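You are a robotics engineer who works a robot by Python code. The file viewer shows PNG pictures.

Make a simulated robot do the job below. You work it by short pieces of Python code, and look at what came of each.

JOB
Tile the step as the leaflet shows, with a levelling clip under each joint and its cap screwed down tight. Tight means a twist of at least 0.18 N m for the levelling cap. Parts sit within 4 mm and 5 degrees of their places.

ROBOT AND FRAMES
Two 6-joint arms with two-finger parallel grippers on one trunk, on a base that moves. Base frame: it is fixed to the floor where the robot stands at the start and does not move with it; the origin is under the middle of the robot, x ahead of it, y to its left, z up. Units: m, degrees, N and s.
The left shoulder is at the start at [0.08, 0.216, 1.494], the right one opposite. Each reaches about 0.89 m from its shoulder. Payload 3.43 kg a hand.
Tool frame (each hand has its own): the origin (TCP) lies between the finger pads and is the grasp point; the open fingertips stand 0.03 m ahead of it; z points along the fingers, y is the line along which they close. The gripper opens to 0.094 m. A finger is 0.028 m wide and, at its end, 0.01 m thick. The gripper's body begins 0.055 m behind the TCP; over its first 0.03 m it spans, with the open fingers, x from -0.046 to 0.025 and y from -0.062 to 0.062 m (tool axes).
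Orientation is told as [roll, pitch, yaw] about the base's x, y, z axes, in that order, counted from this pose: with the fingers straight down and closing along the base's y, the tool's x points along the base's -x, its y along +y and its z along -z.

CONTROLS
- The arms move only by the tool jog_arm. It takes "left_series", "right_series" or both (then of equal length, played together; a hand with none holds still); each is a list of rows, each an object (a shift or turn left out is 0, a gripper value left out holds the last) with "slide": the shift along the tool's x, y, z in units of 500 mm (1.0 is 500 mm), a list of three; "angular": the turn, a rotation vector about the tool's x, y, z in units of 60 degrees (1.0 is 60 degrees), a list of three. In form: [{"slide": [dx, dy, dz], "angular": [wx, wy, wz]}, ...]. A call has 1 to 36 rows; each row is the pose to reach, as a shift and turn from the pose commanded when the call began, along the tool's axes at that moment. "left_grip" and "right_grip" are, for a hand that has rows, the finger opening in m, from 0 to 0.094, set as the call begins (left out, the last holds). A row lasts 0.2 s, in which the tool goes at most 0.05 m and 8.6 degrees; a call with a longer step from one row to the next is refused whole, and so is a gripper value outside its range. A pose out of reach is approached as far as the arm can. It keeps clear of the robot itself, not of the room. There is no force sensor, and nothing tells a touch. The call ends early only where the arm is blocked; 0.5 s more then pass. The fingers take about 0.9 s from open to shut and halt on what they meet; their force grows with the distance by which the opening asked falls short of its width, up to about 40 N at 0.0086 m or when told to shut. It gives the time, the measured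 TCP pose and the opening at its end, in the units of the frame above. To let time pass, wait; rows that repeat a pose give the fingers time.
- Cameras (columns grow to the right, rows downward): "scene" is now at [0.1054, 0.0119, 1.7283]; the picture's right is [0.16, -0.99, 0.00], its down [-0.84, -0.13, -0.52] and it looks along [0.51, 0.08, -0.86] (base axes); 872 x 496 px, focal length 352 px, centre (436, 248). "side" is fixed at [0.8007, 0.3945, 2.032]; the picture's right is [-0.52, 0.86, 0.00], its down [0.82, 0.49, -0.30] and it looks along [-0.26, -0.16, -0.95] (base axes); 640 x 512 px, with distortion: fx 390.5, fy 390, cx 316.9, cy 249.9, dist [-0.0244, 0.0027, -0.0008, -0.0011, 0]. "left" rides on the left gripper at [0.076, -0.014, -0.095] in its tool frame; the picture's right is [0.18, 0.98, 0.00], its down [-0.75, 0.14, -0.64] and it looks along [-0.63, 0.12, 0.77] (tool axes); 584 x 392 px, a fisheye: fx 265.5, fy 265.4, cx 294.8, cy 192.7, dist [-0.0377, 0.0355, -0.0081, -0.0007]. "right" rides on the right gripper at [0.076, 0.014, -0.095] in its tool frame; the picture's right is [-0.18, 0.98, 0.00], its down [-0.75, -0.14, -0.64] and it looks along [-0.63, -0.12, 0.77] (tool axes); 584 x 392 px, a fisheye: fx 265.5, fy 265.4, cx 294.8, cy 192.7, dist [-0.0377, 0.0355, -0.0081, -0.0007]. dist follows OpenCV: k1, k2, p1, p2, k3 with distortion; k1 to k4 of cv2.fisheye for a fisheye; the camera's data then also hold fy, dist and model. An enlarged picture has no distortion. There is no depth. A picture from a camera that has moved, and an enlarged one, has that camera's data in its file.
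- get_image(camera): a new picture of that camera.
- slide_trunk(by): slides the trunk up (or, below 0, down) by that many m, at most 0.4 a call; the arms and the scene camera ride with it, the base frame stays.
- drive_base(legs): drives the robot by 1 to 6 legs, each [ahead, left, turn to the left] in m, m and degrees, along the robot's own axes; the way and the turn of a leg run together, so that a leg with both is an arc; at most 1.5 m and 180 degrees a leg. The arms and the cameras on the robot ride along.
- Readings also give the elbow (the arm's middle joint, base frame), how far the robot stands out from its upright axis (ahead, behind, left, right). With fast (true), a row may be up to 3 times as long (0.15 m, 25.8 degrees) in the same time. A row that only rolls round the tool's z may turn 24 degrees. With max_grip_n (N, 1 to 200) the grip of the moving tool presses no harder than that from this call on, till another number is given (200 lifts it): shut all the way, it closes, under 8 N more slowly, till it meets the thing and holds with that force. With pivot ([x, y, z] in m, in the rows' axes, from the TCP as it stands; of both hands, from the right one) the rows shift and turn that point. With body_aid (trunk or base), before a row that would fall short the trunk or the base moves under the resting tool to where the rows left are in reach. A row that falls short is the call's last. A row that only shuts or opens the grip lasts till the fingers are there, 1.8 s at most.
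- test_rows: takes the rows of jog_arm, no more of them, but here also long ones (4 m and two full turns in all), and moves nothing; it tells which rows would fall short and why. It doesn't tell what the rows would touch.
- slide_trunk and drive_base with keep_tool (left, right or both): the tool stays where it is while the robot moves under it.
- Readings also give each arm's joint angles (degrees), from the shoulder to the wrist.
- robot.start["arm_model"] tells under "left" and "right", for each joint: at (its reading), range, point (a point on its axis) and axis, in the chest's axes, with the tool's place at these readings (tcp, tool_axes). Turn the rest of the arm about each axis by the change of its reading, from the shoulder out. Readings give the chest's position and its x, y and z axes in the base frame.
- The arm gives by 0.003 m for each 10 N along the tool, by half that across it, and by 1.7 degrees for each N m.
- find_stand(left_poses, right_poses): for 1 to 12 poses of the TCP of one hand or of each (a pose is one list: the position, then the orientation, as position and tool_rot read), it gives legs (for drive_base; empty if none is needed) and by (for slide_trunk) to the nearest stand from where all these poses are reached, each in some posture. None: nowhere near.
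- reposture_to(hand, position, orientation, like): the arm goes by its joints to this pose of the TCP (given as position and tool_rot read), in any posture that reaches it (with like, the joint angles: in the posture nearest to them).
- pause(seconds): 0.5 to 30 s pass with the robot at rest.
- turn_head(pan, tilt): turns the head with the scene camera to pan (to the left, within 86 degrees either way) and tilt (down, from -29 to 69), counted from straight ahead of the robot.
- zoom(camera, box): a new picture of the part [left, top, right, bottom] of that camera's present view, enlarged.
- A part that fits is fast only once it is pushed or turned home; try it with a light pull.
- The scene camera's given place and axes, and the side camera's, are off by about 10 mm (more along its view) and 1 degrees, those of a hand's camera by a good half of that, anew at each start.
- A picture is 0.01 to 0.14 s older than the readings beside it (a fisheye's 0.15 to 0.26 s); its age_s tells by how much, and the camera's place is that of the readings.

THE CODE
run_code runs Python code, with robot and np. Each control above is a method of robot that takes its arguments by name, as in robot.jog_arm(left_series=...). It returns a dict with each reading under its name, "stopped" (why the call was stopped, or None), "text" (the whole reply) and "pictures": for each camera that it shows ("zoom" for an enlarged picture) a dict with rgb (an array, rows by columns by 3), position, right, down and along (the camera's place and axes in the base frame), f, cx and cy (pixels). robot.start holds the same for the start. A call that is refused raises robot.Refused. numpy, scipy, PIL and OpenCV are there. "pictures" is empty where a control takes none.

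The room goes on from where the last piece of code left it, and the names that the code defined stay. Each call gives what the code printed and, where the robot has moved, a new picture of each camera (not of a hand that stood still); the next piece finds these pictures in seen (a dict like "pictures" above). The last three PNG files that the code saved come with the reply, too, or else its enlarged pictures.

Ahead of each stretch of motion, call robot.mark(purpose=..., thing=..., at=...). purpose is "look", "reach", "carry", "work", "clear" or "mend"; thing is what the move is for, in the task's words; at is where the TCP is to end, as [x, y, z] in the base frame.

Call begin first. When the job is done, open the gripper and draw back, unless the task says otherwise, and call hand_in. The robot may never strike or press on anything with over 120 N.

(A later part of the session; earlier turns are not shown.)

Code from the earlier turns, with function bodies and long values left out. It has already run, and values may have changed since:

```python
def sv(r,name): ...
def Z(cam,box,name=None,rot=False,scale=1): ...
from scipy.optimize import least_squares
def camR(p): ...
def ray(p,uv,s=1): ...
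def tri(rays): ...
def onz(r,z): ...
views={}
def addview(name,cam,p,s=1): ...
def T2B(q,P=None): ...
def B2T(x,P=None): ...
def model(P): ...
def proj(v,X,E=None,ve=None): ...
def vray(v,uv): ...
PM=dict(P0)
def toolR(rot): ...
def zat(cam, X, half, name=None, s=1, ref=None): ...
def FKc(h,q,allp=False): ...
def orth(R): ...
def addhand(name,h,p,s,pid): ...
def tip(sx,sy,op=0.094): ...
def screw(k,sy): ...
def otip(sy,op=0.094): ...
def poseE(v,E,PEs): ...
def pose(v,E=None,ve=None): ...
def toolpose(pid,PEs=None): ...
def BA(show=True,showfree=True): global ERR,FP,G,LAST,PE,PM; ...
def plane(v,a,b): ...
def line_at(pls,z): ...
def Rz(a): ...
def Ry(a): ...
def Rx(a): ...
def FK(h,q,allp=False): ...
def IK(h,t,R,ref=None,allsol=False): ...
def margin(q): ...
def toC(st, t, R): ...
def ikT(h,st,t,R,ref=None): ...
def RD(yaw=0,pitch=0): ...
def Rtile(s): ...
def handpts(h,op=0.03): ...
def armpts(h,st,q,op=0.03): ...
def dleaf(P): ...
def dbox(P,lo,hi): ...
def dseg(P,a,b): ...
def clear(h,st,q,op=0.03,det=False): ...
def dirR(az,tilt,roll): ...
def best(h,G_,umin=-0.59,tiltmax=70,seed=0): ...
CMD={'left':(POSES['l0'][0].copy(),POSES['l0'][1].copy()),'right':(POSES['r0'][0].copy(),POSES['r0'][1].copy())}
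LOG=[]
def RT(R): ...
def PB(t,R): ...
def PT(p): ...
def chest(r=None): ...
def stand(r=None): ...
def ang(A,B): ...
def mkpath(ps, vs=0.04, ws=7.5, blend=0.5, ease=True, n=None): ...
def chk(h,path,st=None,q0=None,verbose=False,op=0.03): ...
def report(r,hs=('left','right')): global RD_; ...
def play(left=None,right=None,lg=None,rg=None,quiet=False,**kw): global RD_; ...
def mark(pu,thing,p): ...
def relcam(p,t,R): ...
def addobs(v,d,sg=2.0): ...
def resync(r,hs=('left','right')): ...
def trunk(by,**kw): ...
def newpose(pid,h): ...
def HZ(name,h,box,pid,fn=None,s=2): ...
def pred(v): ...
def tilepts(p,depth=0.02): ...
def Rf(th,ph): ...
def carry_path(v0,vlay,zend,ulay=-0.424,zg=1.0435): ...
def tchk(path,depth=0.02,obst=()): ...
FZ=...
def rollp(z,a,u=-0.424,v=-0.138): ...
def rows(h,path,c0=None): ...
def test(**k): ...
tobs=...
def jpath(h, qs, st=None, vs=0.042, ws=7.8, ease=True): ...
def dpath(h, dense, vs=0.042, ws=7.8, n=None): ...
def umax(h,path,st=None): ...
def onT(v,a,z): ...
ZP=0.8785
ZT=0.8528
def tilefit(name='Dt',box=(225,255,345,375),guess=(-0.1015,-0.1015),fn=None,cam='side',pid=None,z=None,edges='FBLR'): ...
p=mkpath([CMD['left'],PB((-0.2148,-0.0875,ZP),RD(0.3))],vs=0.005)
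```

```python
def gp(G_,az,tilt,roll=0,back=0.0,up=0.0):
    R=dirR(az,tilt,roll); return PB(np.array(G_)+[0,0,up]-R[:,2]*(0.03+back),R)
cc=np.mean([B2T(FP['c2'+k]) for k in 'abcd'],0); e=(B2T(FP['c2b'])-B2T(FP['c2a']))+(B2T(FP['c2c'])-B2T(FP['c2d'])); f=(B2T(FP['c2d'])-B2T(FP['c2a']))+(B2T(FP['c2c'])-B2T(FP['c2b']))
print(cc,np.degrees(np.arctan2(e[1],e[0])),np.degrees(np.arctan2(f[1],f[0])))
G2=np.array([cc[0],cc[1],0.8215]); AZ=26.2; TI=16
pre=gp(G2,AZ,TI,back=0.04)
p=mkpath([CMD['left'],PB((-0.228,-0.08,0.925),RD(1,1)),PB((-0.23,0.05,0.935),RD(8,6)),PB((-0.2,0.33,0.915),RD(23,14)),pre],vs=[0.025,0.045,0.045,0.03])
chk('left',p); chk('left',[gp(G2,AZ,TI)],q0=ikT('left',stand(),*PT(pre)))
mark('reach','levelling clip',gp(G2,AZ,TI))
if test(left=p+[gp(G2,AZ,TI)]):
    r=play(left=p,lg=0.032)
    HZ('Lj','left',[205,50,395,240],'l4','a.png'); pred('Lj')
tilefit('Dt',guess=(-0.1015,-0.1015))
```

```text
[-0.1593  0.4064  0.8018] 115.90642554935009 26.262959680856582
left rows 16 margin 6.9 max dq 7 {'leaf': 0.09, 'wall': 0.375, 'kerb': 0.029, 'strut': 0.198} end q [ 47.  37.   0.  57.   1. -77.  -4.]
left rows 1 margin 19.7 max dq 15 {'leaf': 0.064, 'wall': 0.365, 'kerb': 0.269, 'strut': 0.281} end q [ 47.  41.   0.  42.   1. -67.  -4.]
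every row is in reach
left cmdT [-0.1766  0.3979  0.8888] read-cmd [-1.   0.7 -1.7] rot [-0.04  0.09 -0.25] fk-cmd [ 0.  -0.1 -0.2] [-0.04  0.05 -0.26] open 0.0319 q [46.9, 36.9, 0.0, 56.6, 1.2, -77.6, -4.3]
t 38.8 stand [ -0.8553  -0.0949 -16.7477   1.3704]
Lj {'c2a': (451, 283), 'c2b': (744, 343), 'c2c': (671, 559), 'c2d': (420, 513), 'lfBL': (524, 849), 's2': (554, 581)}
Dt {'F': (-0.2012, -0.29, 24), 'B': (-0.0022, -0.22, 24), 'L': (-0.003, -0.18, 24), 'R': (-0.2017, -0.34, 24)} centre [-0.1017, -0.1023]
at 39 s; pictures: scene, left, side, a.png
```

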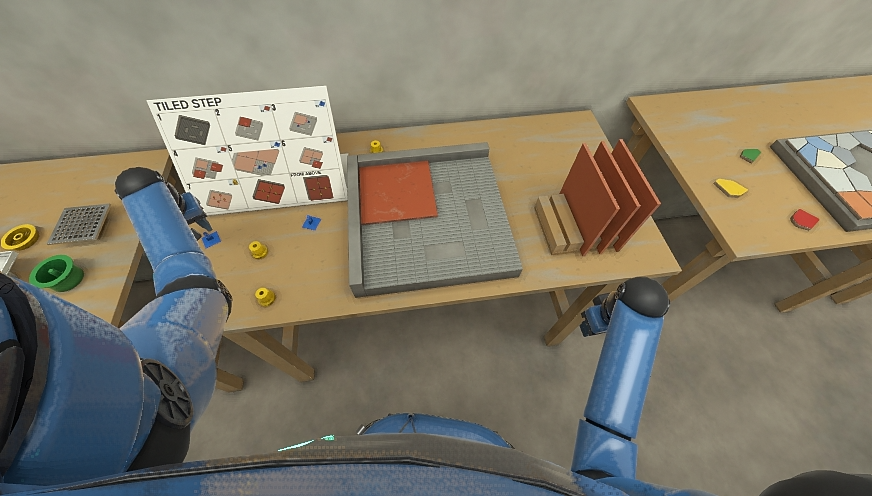

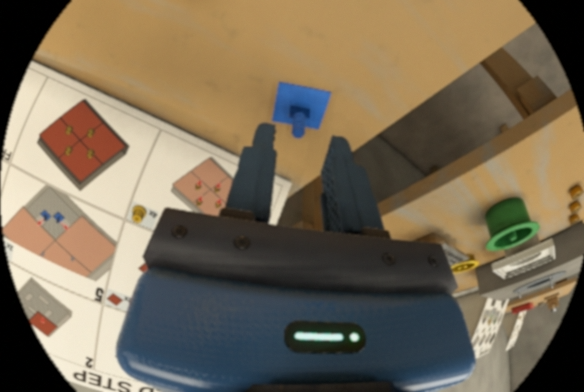

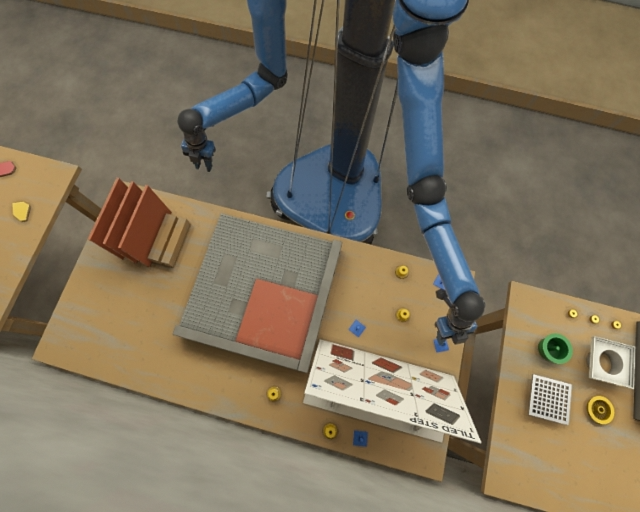

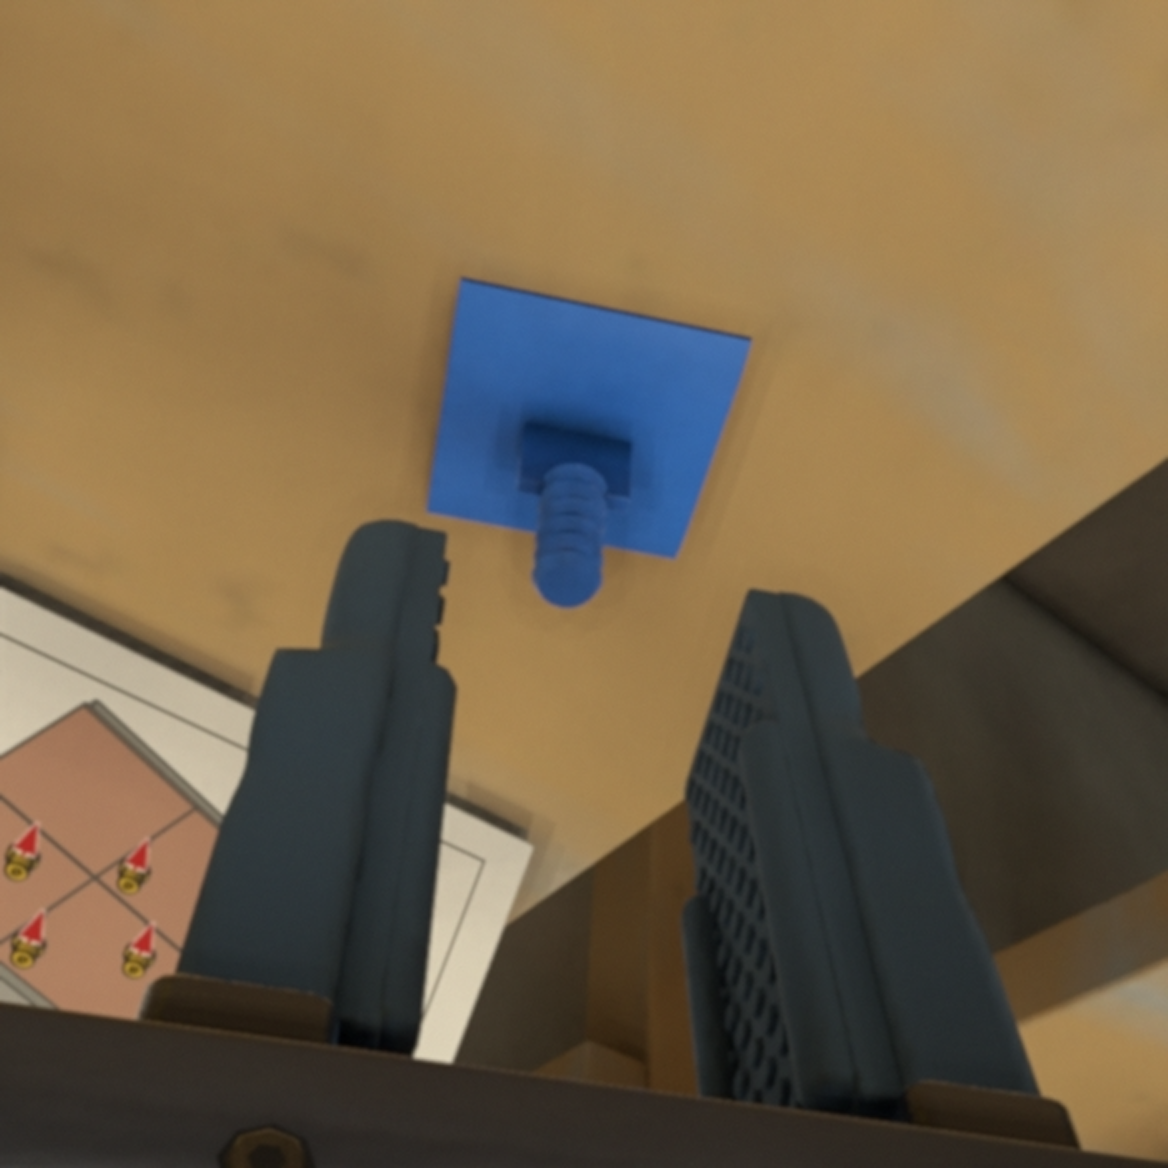

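```python
L=[x for x in LOG if x[1]['time_s']>4]
cs=np.array([x[1]['chest position'] for x in L]); print(cs.mean(0),cs.std(0))
cm=np.unique(cs.round(3),axis=0).mean(0)
for c,r in L:
    s=''
    for h in('left','right'):
        f=FK(h,r[h+'_joint angles']); s+=' %s fk-cmd %s rd-fk %s'%(h[0],((cm+f[0]-c[h][0])*1000).round(1),((np.array(r[h+'_position'])-cm-f[0])*1000).round(1))
    print(r['time_s'],s)
addobs('Lj',{'c2a':(461,280),'c2b':(751,340),'c2c':(677,557),'c2d':(428,511),'s2':(567,578),'lfBL':(533,845)},3)
tobs+=[('Lj','l4',tip(1,-1,0.0319),(445,533),2),('Lj','l4',tip(1,1,0.0319),(749,590),2),('Lj','l4',tip(-1,1,0.0319),(685,795),4)]
BA(showfree=False)
cc=np.mean([B2T(FP['c2'+k]) for k in 'abcd'],0); print(cc,B2T(FP['s2']))
def onplane(v,a,P,n):
    o,d=vray(v,a); o=B2T(o); d=Rz(-PM['yaw'])@d; return o+d*((np.array(P)-o)@n)/(d@n)
n=Rz(26.2)@np.array([1.,0,0])
for k,a in {'blade base L':(524,421),'blade base R':(633,441),'blade top L':(519,488),'blade top R':(628,501),'stud L':(533,575),'stud R':(601,580)}.items(): print(k,Rz(-26.2)@(onplane('Lj',a,cc-(n*0.0013 if 'blade' in k else 0),n)-cc*[1,1,0]))
```

```text
[0.0008 0.0003 1.3699] [0.0008 0.0007 0.0006]
4.2  l fk-cmd [ 0.8  0.9 -1. ] rd-fk [ 0.5 -1.6 -0.9] r fk-cmd [ 0.9  1.  -0.3] rd-fk [ 0.4 -0.6 -0.1]
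5.6  l fk-cmd [ 0.8  0.9 -1. ] rd-fk [ 0.4 -1.7 -1.4] r fk-cmd [-0.3  0.1 -2.7] rd-fk [ 1.3 -0.3  0.2]
6.3  l fk-cmd [ 0.8  0.9 -1. ] rd-fk [-0.9 -0.8 -1.8] r fk-cmd [ 0.   0.5 -2.2] rd-fk [-0.  -0.2  0.2]
12.3  l fk-cmd [ 0.8  0.9 -1. ] rd-fk [-0.6 -1.  -1.8] r fk-cmd [ 1.7  0.5 -2.8] rd-fk [-0.6 -0.3 -1.8]
18.2  l fk-cmd [ 0.8  0.9 -1. ] rd-fk [-0.5 -0.9 -1.9] r fk-cmd [ 0.1 -0.5  0.3] rd-fk [-0.8  0.7 -1.6]
19.5  l fk-cmd [ 0.8  0.9 -1. ] rd-fk [-1.  -1.1 -1.5] r fk-cmd [0.5 1.  0.5] rd-fk [-0.4 -0.3  0.5]
21.1  l fk-cmd [ 0.8  0.9 -1. ] rd-fk [-1.  -1.  -1.6] r fk-cmd [ 0.4 -0.2 -0.8] rd-fk [-0.6 -0.3 -0.8]
28.2  l fk-cmd [ 0.8  0.6 -0.6] rd-fk [ 0.6 -0.1 -1. ] r fk-cmd [ 0.3 -0.2 -1.1] rd-fk [-1.8 -1.2 -0.7]
31.7  l fk-cmd [ 1.6  0.3 -0.1] rd-fk [-0.4 -0.7  0.3] r fk-cmd [ 0.4 -0.  -1.1] rd-fk [-1.7 -1.4 -0.9]
33.3  l fk-cmd [ 0.6  0.5 -0.8] rd-fk [-0.6 -0.3 -0.3] r fk-cmd [ 0.4 -0.  -1.1] rd-fk [-2.1 -1.7 -0.9]
35.1  l fk-cmd [ 0.5  1.2 -0.8] rd-fk [-1.7 -0.6  0.6] r fk-cmd [ 0.4 -0.  -1.1] rd-fk [-2.1 -1.7 -0.8]
38.8  l fk-cmd [ 0.8  0.7 -0.8] rd-fk [-1.9 -0.4 -0.9] r fk-cmd [ 0.4 -0.  -1.1] rd-fk [-1.8 -1.3 -0.9]
rms 0.6017030458081631 bad [(('Rg', 'seam4'), 3.1)]
ox=0.7917(0.9) oy=0.3372(0.7) yaw=16.7887(66.1) zb=0.8442(0.8) zt=0.7998(0.9) zw=0.8729(0.9) W=0.0283(0.5) Lu=0.3825(0.7) Lv=0.3828(0.7) v1=-0.0799(0.4) v2=-0.1231(0.5) v3=-0.1533(0.5) v4=-0.2528(0.5) v5=-0.2829(0.6) v6=-0.3264(0.6) u1=-0.0810(0.8) u2=-0.1229(0.7) u3=-0.1543(0.6) u4=-0.2536(0.6) u5=-0.2842(0.7) u6=-0.3273(0.7)
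fw=0.0138 fz=0.0295 fy=0.0010 sa=0.0217 sb=0.0396 sx=0.0243 sz=-0.0645 oy=0.0084 oz=0.0294
scene [0.6564 1.983  3.3937] [0.1577 0.3891 0.0951]
side [ -0.8843 -11.9293  -5.9635] [-0.422  -0.0131 -0.8427]
left [ -3.0778   4.1033 -14.3767] [-0.5028  0.0741 -0.6766]
right [ 3.1102 -0.7463 -3.7547] [ 0.2625 -0.2775  0.2408]
l0 [ 0.1 -0.   0.3] [ 0.04 -0.02  0.  ]
l1 [-0.   1.1  0.5] [ 0.06 -0.13  0.01]
l2 [-0.8 -0.3 -0. ] [-0.05 -0.03  0.06]
l4 [ 0.5 -0.1  0.3] [ 0.01 -0.02 -0.02]
r0 [-0.2 -1.   0.2] [-0.08  0.1  -0.02]
r1 [ 0.1  0.9 -1. ] [0.33 0.04 0.05]
r2 [ 0.   0.3 -0.2] [-0.03 -0.07 -0.06]
r4 [0.2 0.1 0.1] [ 0.01  0.01 -0.05]
r5 [-0.  -0.5 -0.4] [-0.02  0.01  0.04]
s0 [-0.   0.1 -0. ] [-0.01  0.01 -0.  ]
s1 [ 0.  -0.1  0. ] [ 0.   -0.01 -0.  ]
[-0.1594  0.4067  0.8016] [-0.1595  0.4062  0.8324]
blade base L [-0.0013 -0.0082  0.8033]
blade base R [-0.0013  0.0078  0.8031]
blade top L [-0.0013 -0.0079  0.8177]
blade top R [-0.0013  0.0074  0.8162]
stud L [ 0.     -0.0047  0.8327]
stud R [0.     0.0044 0.8313]
at 39 s; pictures: none, as the robot has not moved
```

```python
G2=np.array([-0.1594,0.4066,0.8205]); g=gp(G2,AZ,TI)
mark('reach','levelling clip',g)
play(left=mkpath([CMD['left'],g],vs=0.014))
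r=play(left=[g],lg=0.0,max_grip_n=15)
HZ('Lk','left',[205,50,395,240],'l5','a.png'); pred('Lk')
```

```text
left cmdT [-0.1668  0.4029  0.8493] read-cmd [ 0.6 -0.2 -1.4] rot [-0.04  0.09  0.01] fk-cmd [ 0.  -0.8  0.6] [-0.05  0.06  0.19] open 0.0319 q [46.8, 41.1, 0.0, 42.0, 1.1, -67.2, -3.9]
t 40.4 stand [ -0.8552  -0.0947 -16.7887   1.3704]
left cmdT [-0.1668  0.4029  0.8493] read-cmd [ 1.1  0.1 -1. ] rot [-0.04  0.09  0.31] fk-cmd [ 0.1 -0.6  0.4] [-0.1   0.14  0.19] open 0.0078 q [46.8, 41.3, 0.0, 41.6, 1.1, -67.1, -3.9]
t 42.7 stand [ -0.8555  -0.0948 -16.7887   1.3704]
Lk {'c2a': (446, 386), 'c2b': (797, 458), 'c2c': (699, 691), 'c2d': (407, 637), 'lfBL': (525, 984), 's2': (571, 746)}
at 43 s; pictures: scene, left, side, a.png
```

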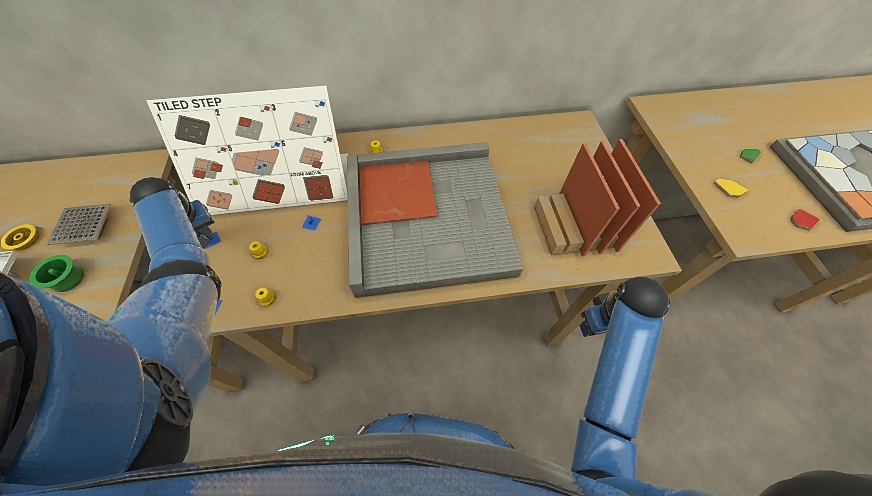

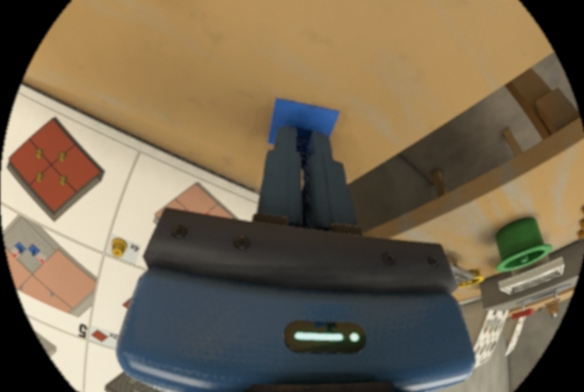

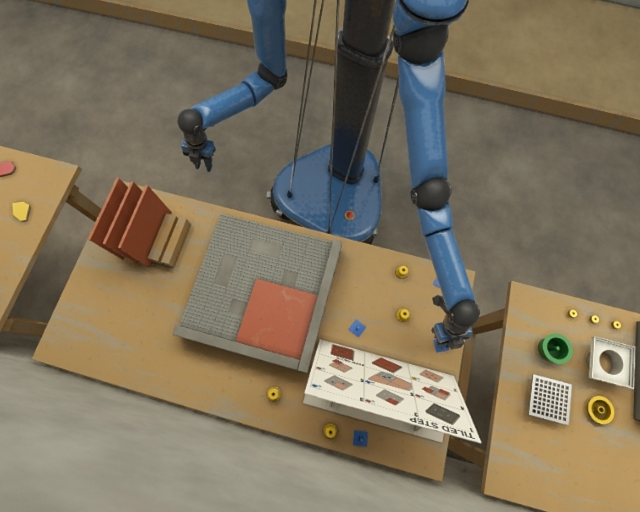

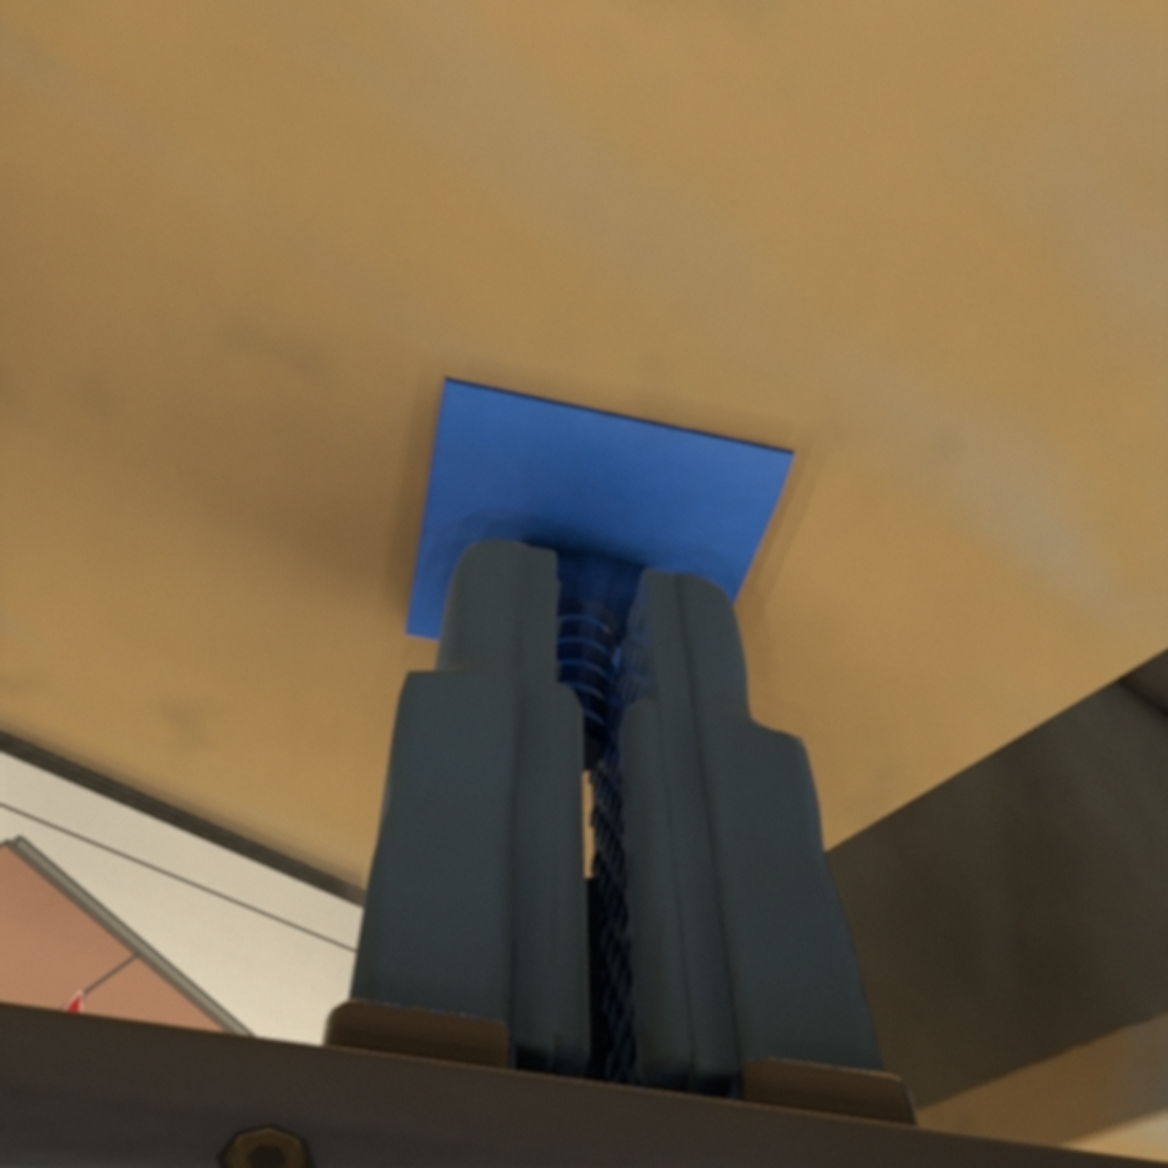

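```python
hov=gp((-0.228,-0.1015,0.8705),0,TI)
p=mkpath([CMD['left'],gp((-0.168,0.39,0.875),AZ,TI),gp((-0.21,0.15,0.92),15,TI),gp((-0.228,-0.05,0.918),2,TI),gp((-0.228,-0.1015,0.895),0,TI),hov],vs=[0.03,0.045,0.045,0.03,0.015])
chk('left',p,op=0.008)
mark('carry','levelling clip',gp((-0.203,-0.1015,0.8625),0,TI))
if test(left=p):
    r=play(left=p)
    HZ('Ll','left',[205,50,395,240],'l6','a.png'); pred('Ll')
    FZ('Dt','side',[255,260,315,310],'b.png')
```

```text
left rows 17 margin 13.4 max dq 10 {'leaf': 0.073, 'wall': 0.367, 'kerb': 0.045, 'strut': 0.206} end q [ -7.  19.   0.  88.  -6. -92.  23.]
every row is in reach
left cmdT [-0.2363 -0.1015  0.8993] read-cmd [-0.6 -0.5 -1.9] rot [-0.1   0.1   0.08] fk-cmd [-1.4 -1.3 -1. ] [0.02 0.03 0.22] open 0.0078 q [-7.6, 18.4, 0.0, 88.5, -6.6, -92.3, 23.5]
t 46.5 stand [ -0.8553  -0.0948 -16.7887   1.3704]
Ll {'pB_BL': (198, 1016), 'pB_FL': (192, 909), 'pL_BL': (620, 877), 'pL_BR': (370, 838), 'pL_FL': (821, 393), 'pL_FR': (442, 314), 'TbBL': (1130, 590), 'lfBR': (1023, 995)}
at 47 s; pictures: scene, left, side, a.png, b.png
```

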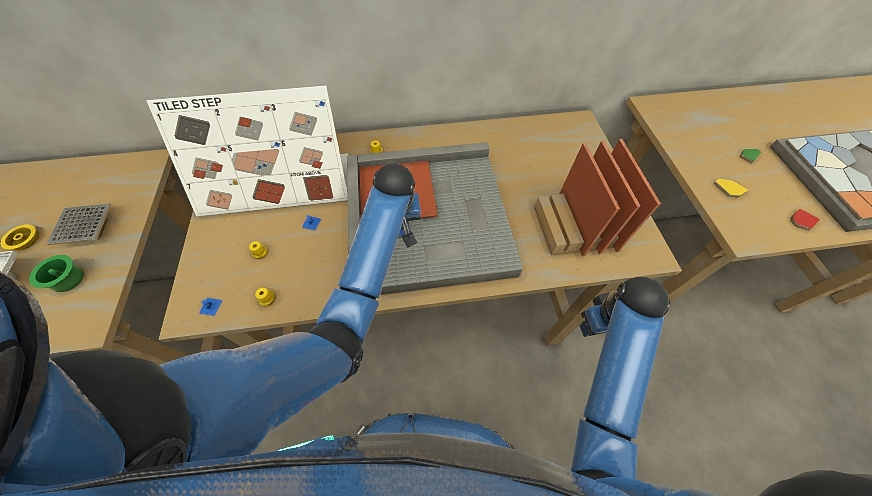

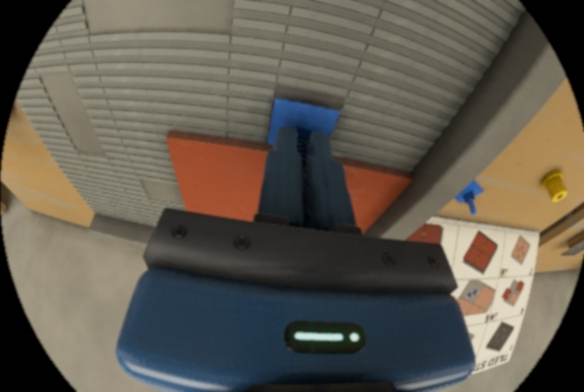

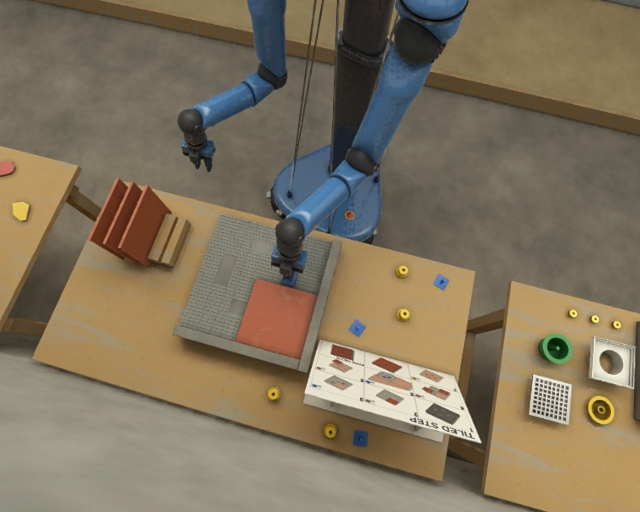

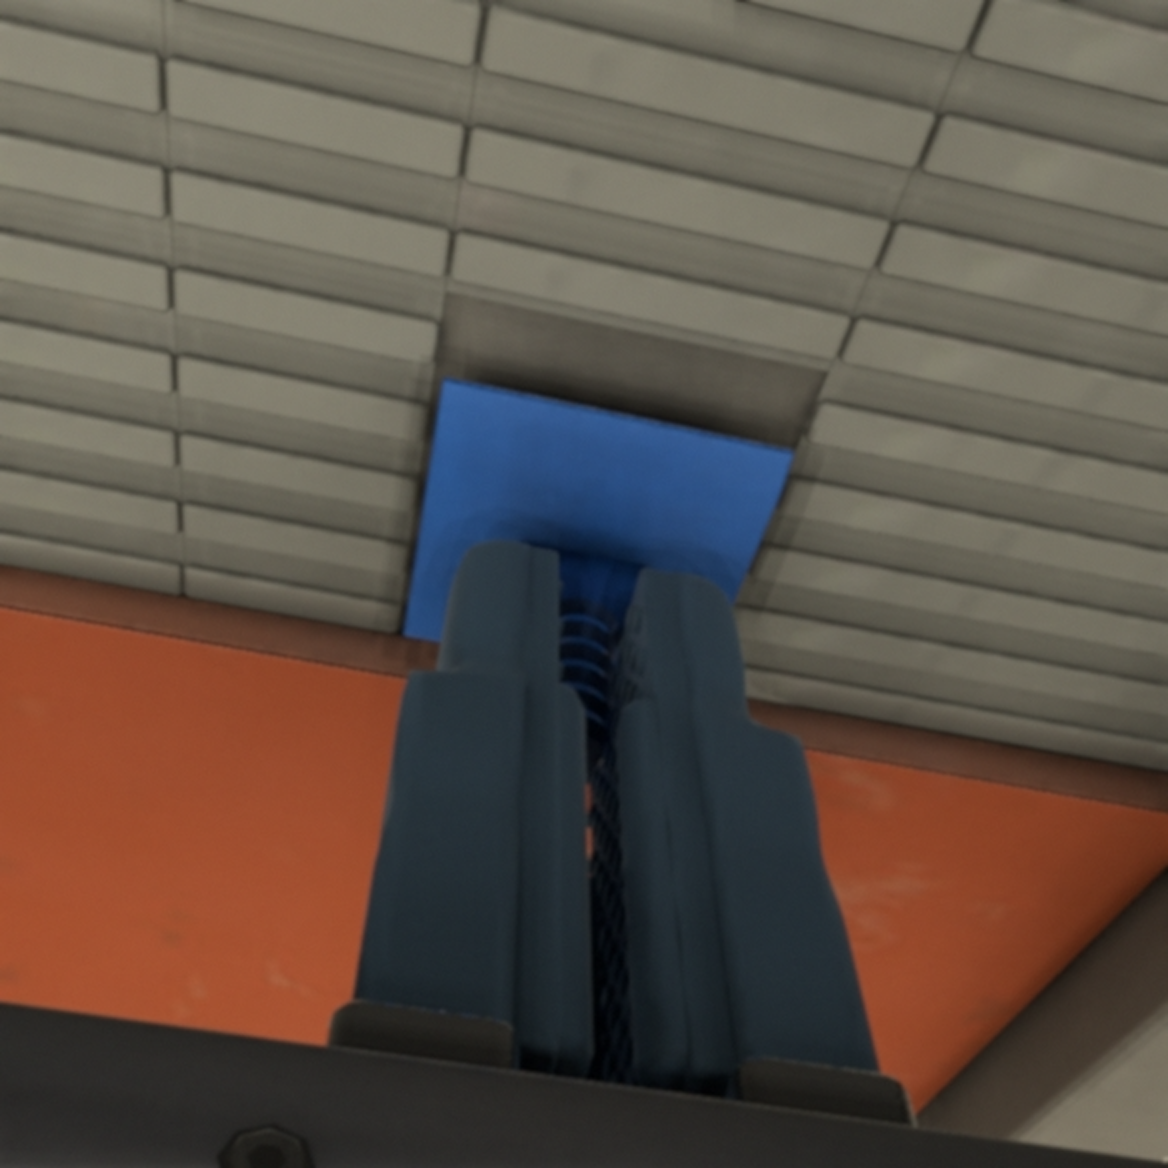

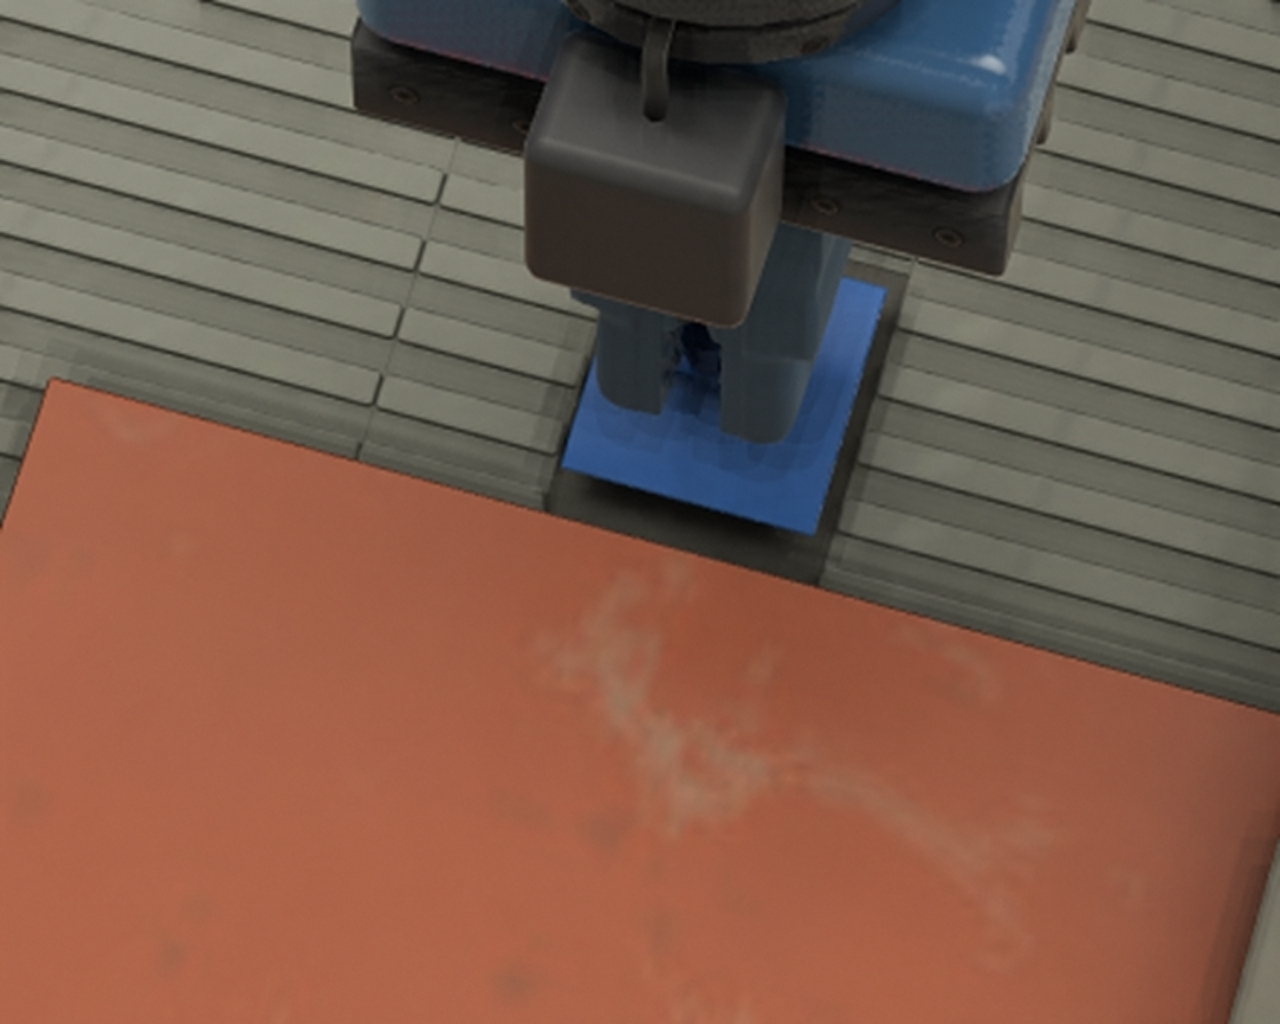

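```python
zf=0.8498+0.0015
print('foot',[onT('Ll',a,zf) for a in((443,380),(794,452),(405,635))]); print('seams',[onT('Ll',a,0.8443) for a in((450,255),(846,340),(482,35),(978,25))])
print('tile',[onT('Ll',a,ZT) for a in((0,606),(400,677),(1160,810))])
print('side foot',[onT('Dt',a,zf) for a in((562,465),(814,533),(886,288))],'seams',[onT('Dt',a,0.8443) for a in((549,505),(821,578),(378,395))])
```

```text
foot [array([-0.2506, -0.1218,  0.8513]), array([-0.2504, -0.0823,  0.8513]), array([-0.2109, -0.122 ,  0.8513])]
seams [array([-0.2606, -0.1231,  0.8443]), array([-0.2605, -0.0796,  0.8443]), array([-0.2826, -0.1229,  0.8443]), array([-0.2929, -0.0796,  0.8443])]
tile [array([-0.2047, -0.1742,  0.8528]), array([-0.2044, -0.1218,  0.8528]), array([-0.2042, -0.0112,  0.8528])]
side foot [array([-0.2092, -0.122 ,  0.8513]), array([-0.2092, -0.0821,  0.8513]), array([-0.2487, -0.0821,  0.8513])] seams [array([-0.204 , -0.1231,  0.8443]), array([-0.2041, -0.0799,  0.8443]), array([-0.2136, -0.1534,  0.8443])]
at 47 s; pictures: none, as the robot has not moved
```

```python
dn=gp((-0.227,-0.1009,0.8617),0,TI)
r=play(left=mkpath([CMD['left'],dn],vs=0.005))
HZ('Lm','left',[235,75,375,215],'l7','a.png')
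FZ('Dt','side',[265,265,315,305],'b.png')
print(B2T(cm+FK('left',r['left_joint angles'])[0])-B2T(CMD['left'][0]))
```

```text
left cmdT [-0.2353 -0.1009  0.8905] read-cmd [-1.3 -1.  -0.5] rot [-0.1  -0.1   0.18] fk-cmd [-1.  -0.8  0.5] [-0.13 -0.02  0.12] open 0.0078 q [-7.4, 18.4, 0.0, 87.2, -6.4, -90.9, 23.4]
t 47.5 stand [ -0.856   -0.0941 -16.7887   1.3699]
[ 0.0003 -0.0008  0.0002]
at 48 s; pictures: scene, left, side, a.png, b.png
```

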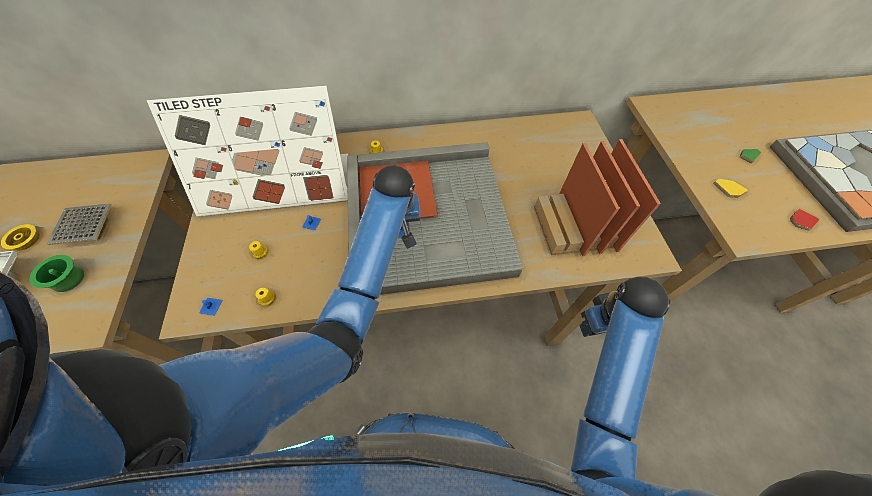

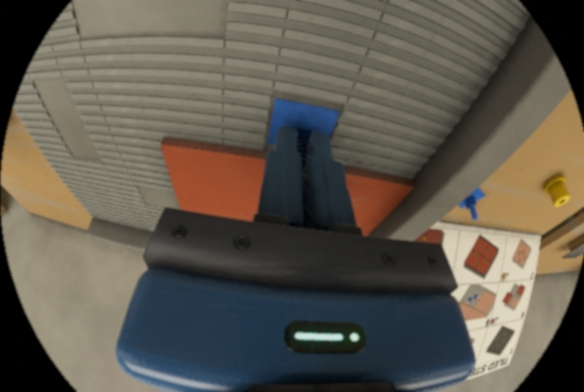

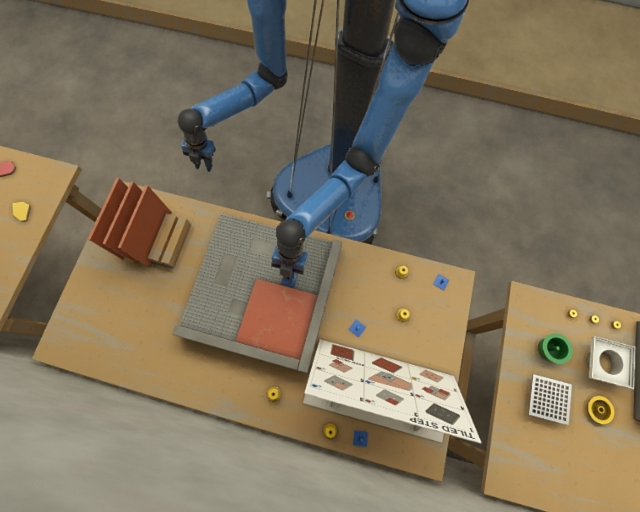

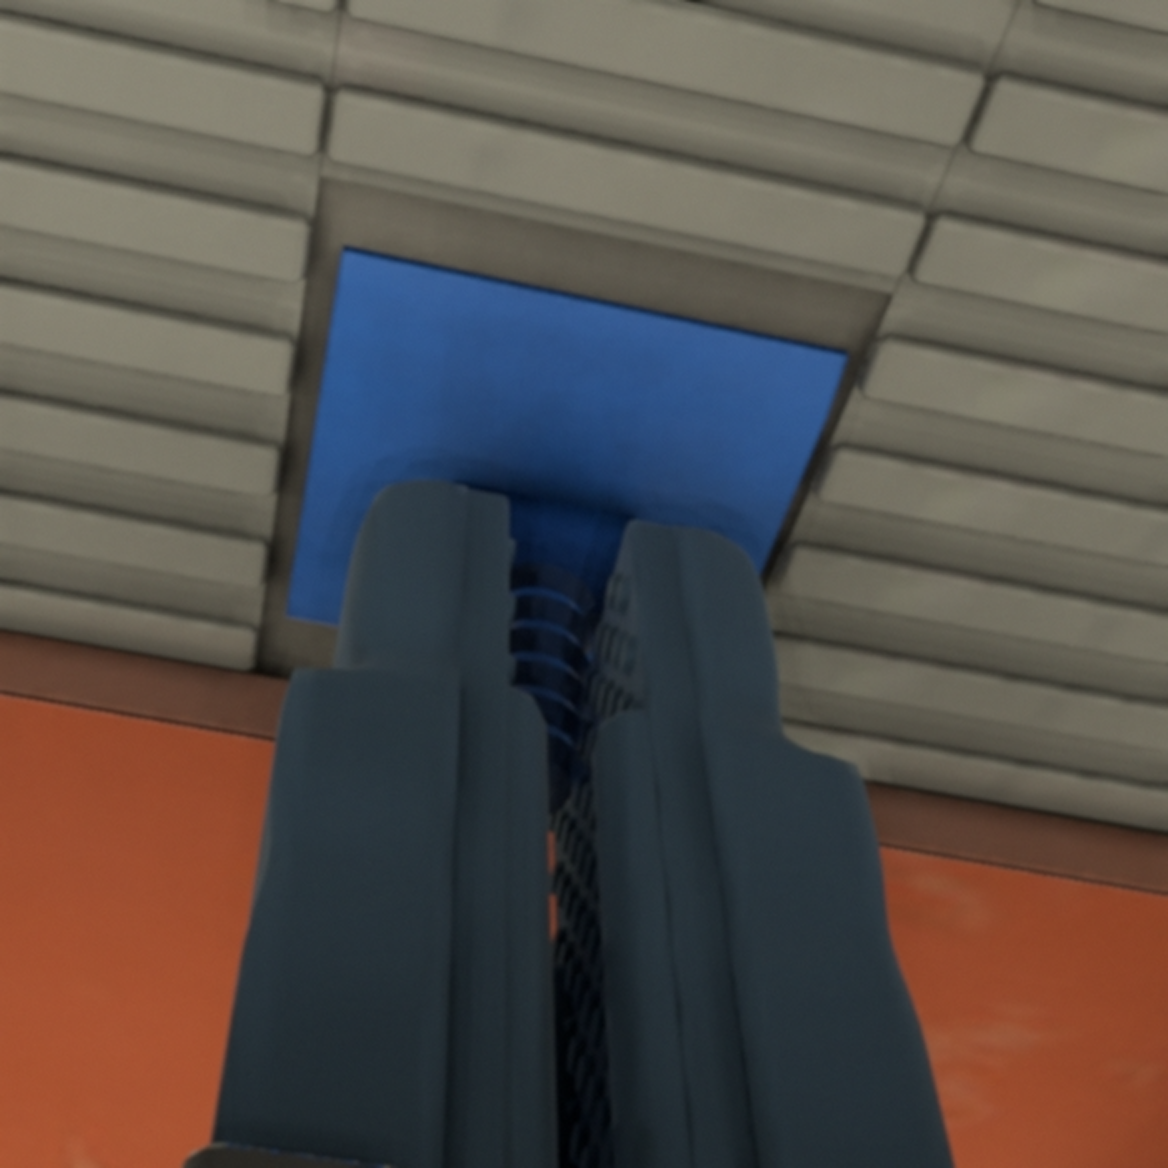

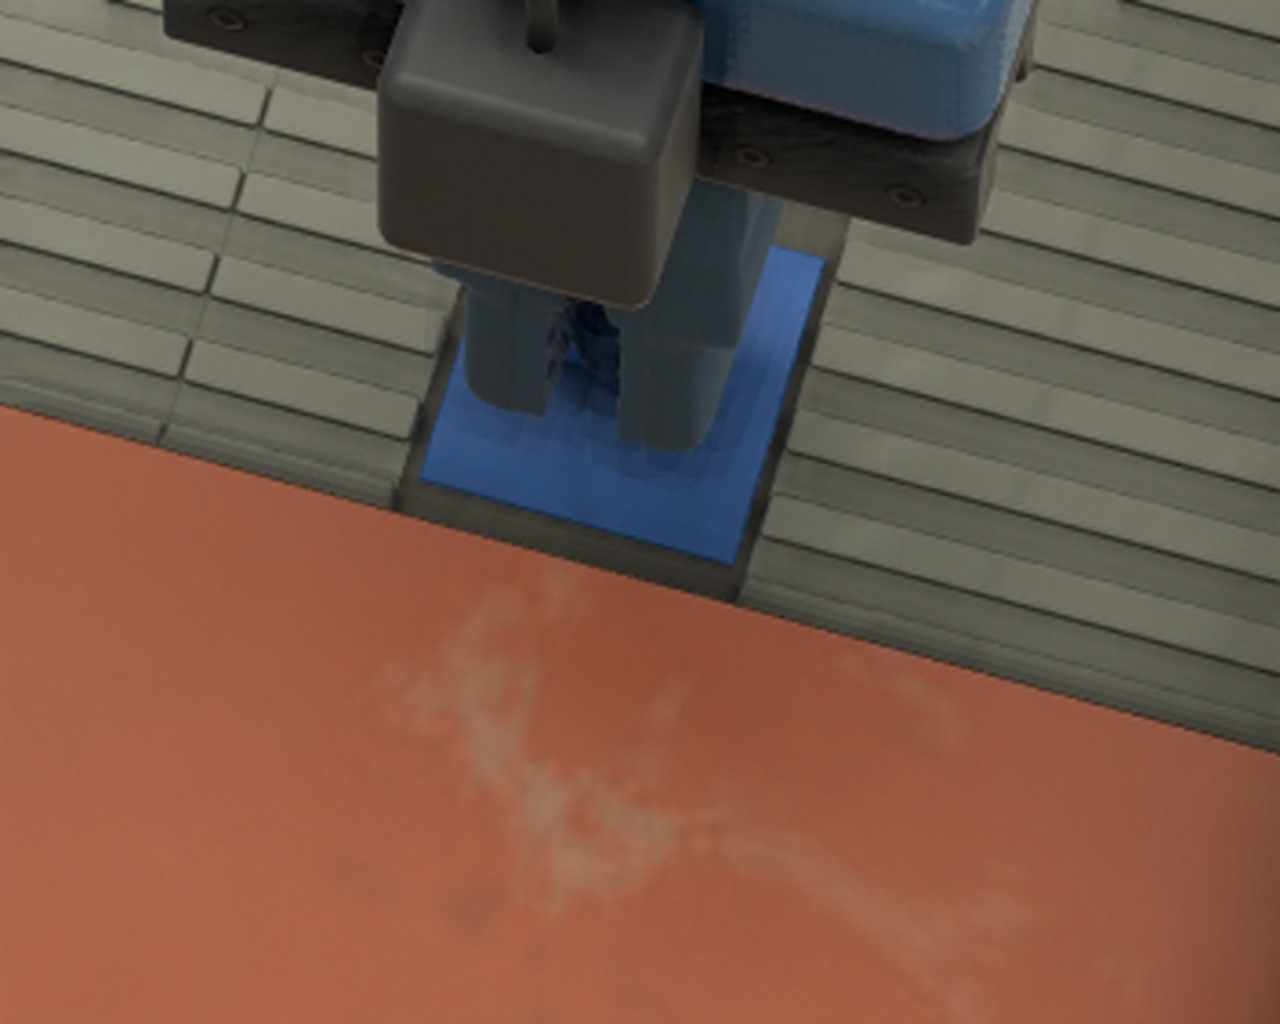

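```python
P=[onT('Dt',a,0.8435) for a in((420,477),(733,562),(823,260))]; print(P)
uc=(P[0][0]+P[1][0])/4+P[2][0]/2; print(uc)
du=-0.2030-uc
fin=gp((-0.227+du,-0.1012,0.862),0,TI)
mark('work','levelling clip',fin)
r=play(left=mkpath([CMD['left'],fin],vs=0.005))
HZ('Ln','left',[235,75,375,215],'l8','a.png')
FZ('Dt','side',[265,265,315,305],'b.png')
print(B2T(cm+FK('left',r['left_joint angles'])[0])-B2T(CMD['left'][0]))
tilefit('Du',guess=(-0.1015,-0.1015))
```

```text
[array([-0.208 , -0.1217,  0.8435]), array([-0.2079, -0.0818,  0.8435]), array([-0.2471, -0.0816,  0.8435])]
-0.22752570715972553
left cmdT [-0.2107 -0.1012  0.8908] read-cmd [-0.5 -0.4  0.4] rot [-0.   -0.    0.11] fk-cmd [-0.6 -0.2  0.3] [0.   0.04 0.2 ] open 0.0078 q [-6.2, 22.2, 0.0, 81.5, -6.2, -89.0, 22.5]
t 49.2 stand [ -0.8561  -0.0943 -16.7887   1.3698]
[ 0.0007 -0.0001 -0.    ]
Du {'F': (-0.2013, -0.28, 22), 'B': (-0.0022, -0.22, 24), 'L': (-0.0033, 0.1, 24), 'R': (-0.2018, -0.34, 24)} centre [-0.1018, -0.1026]
at 49 s; pictures: scene, left, side, a.png, b.png
```

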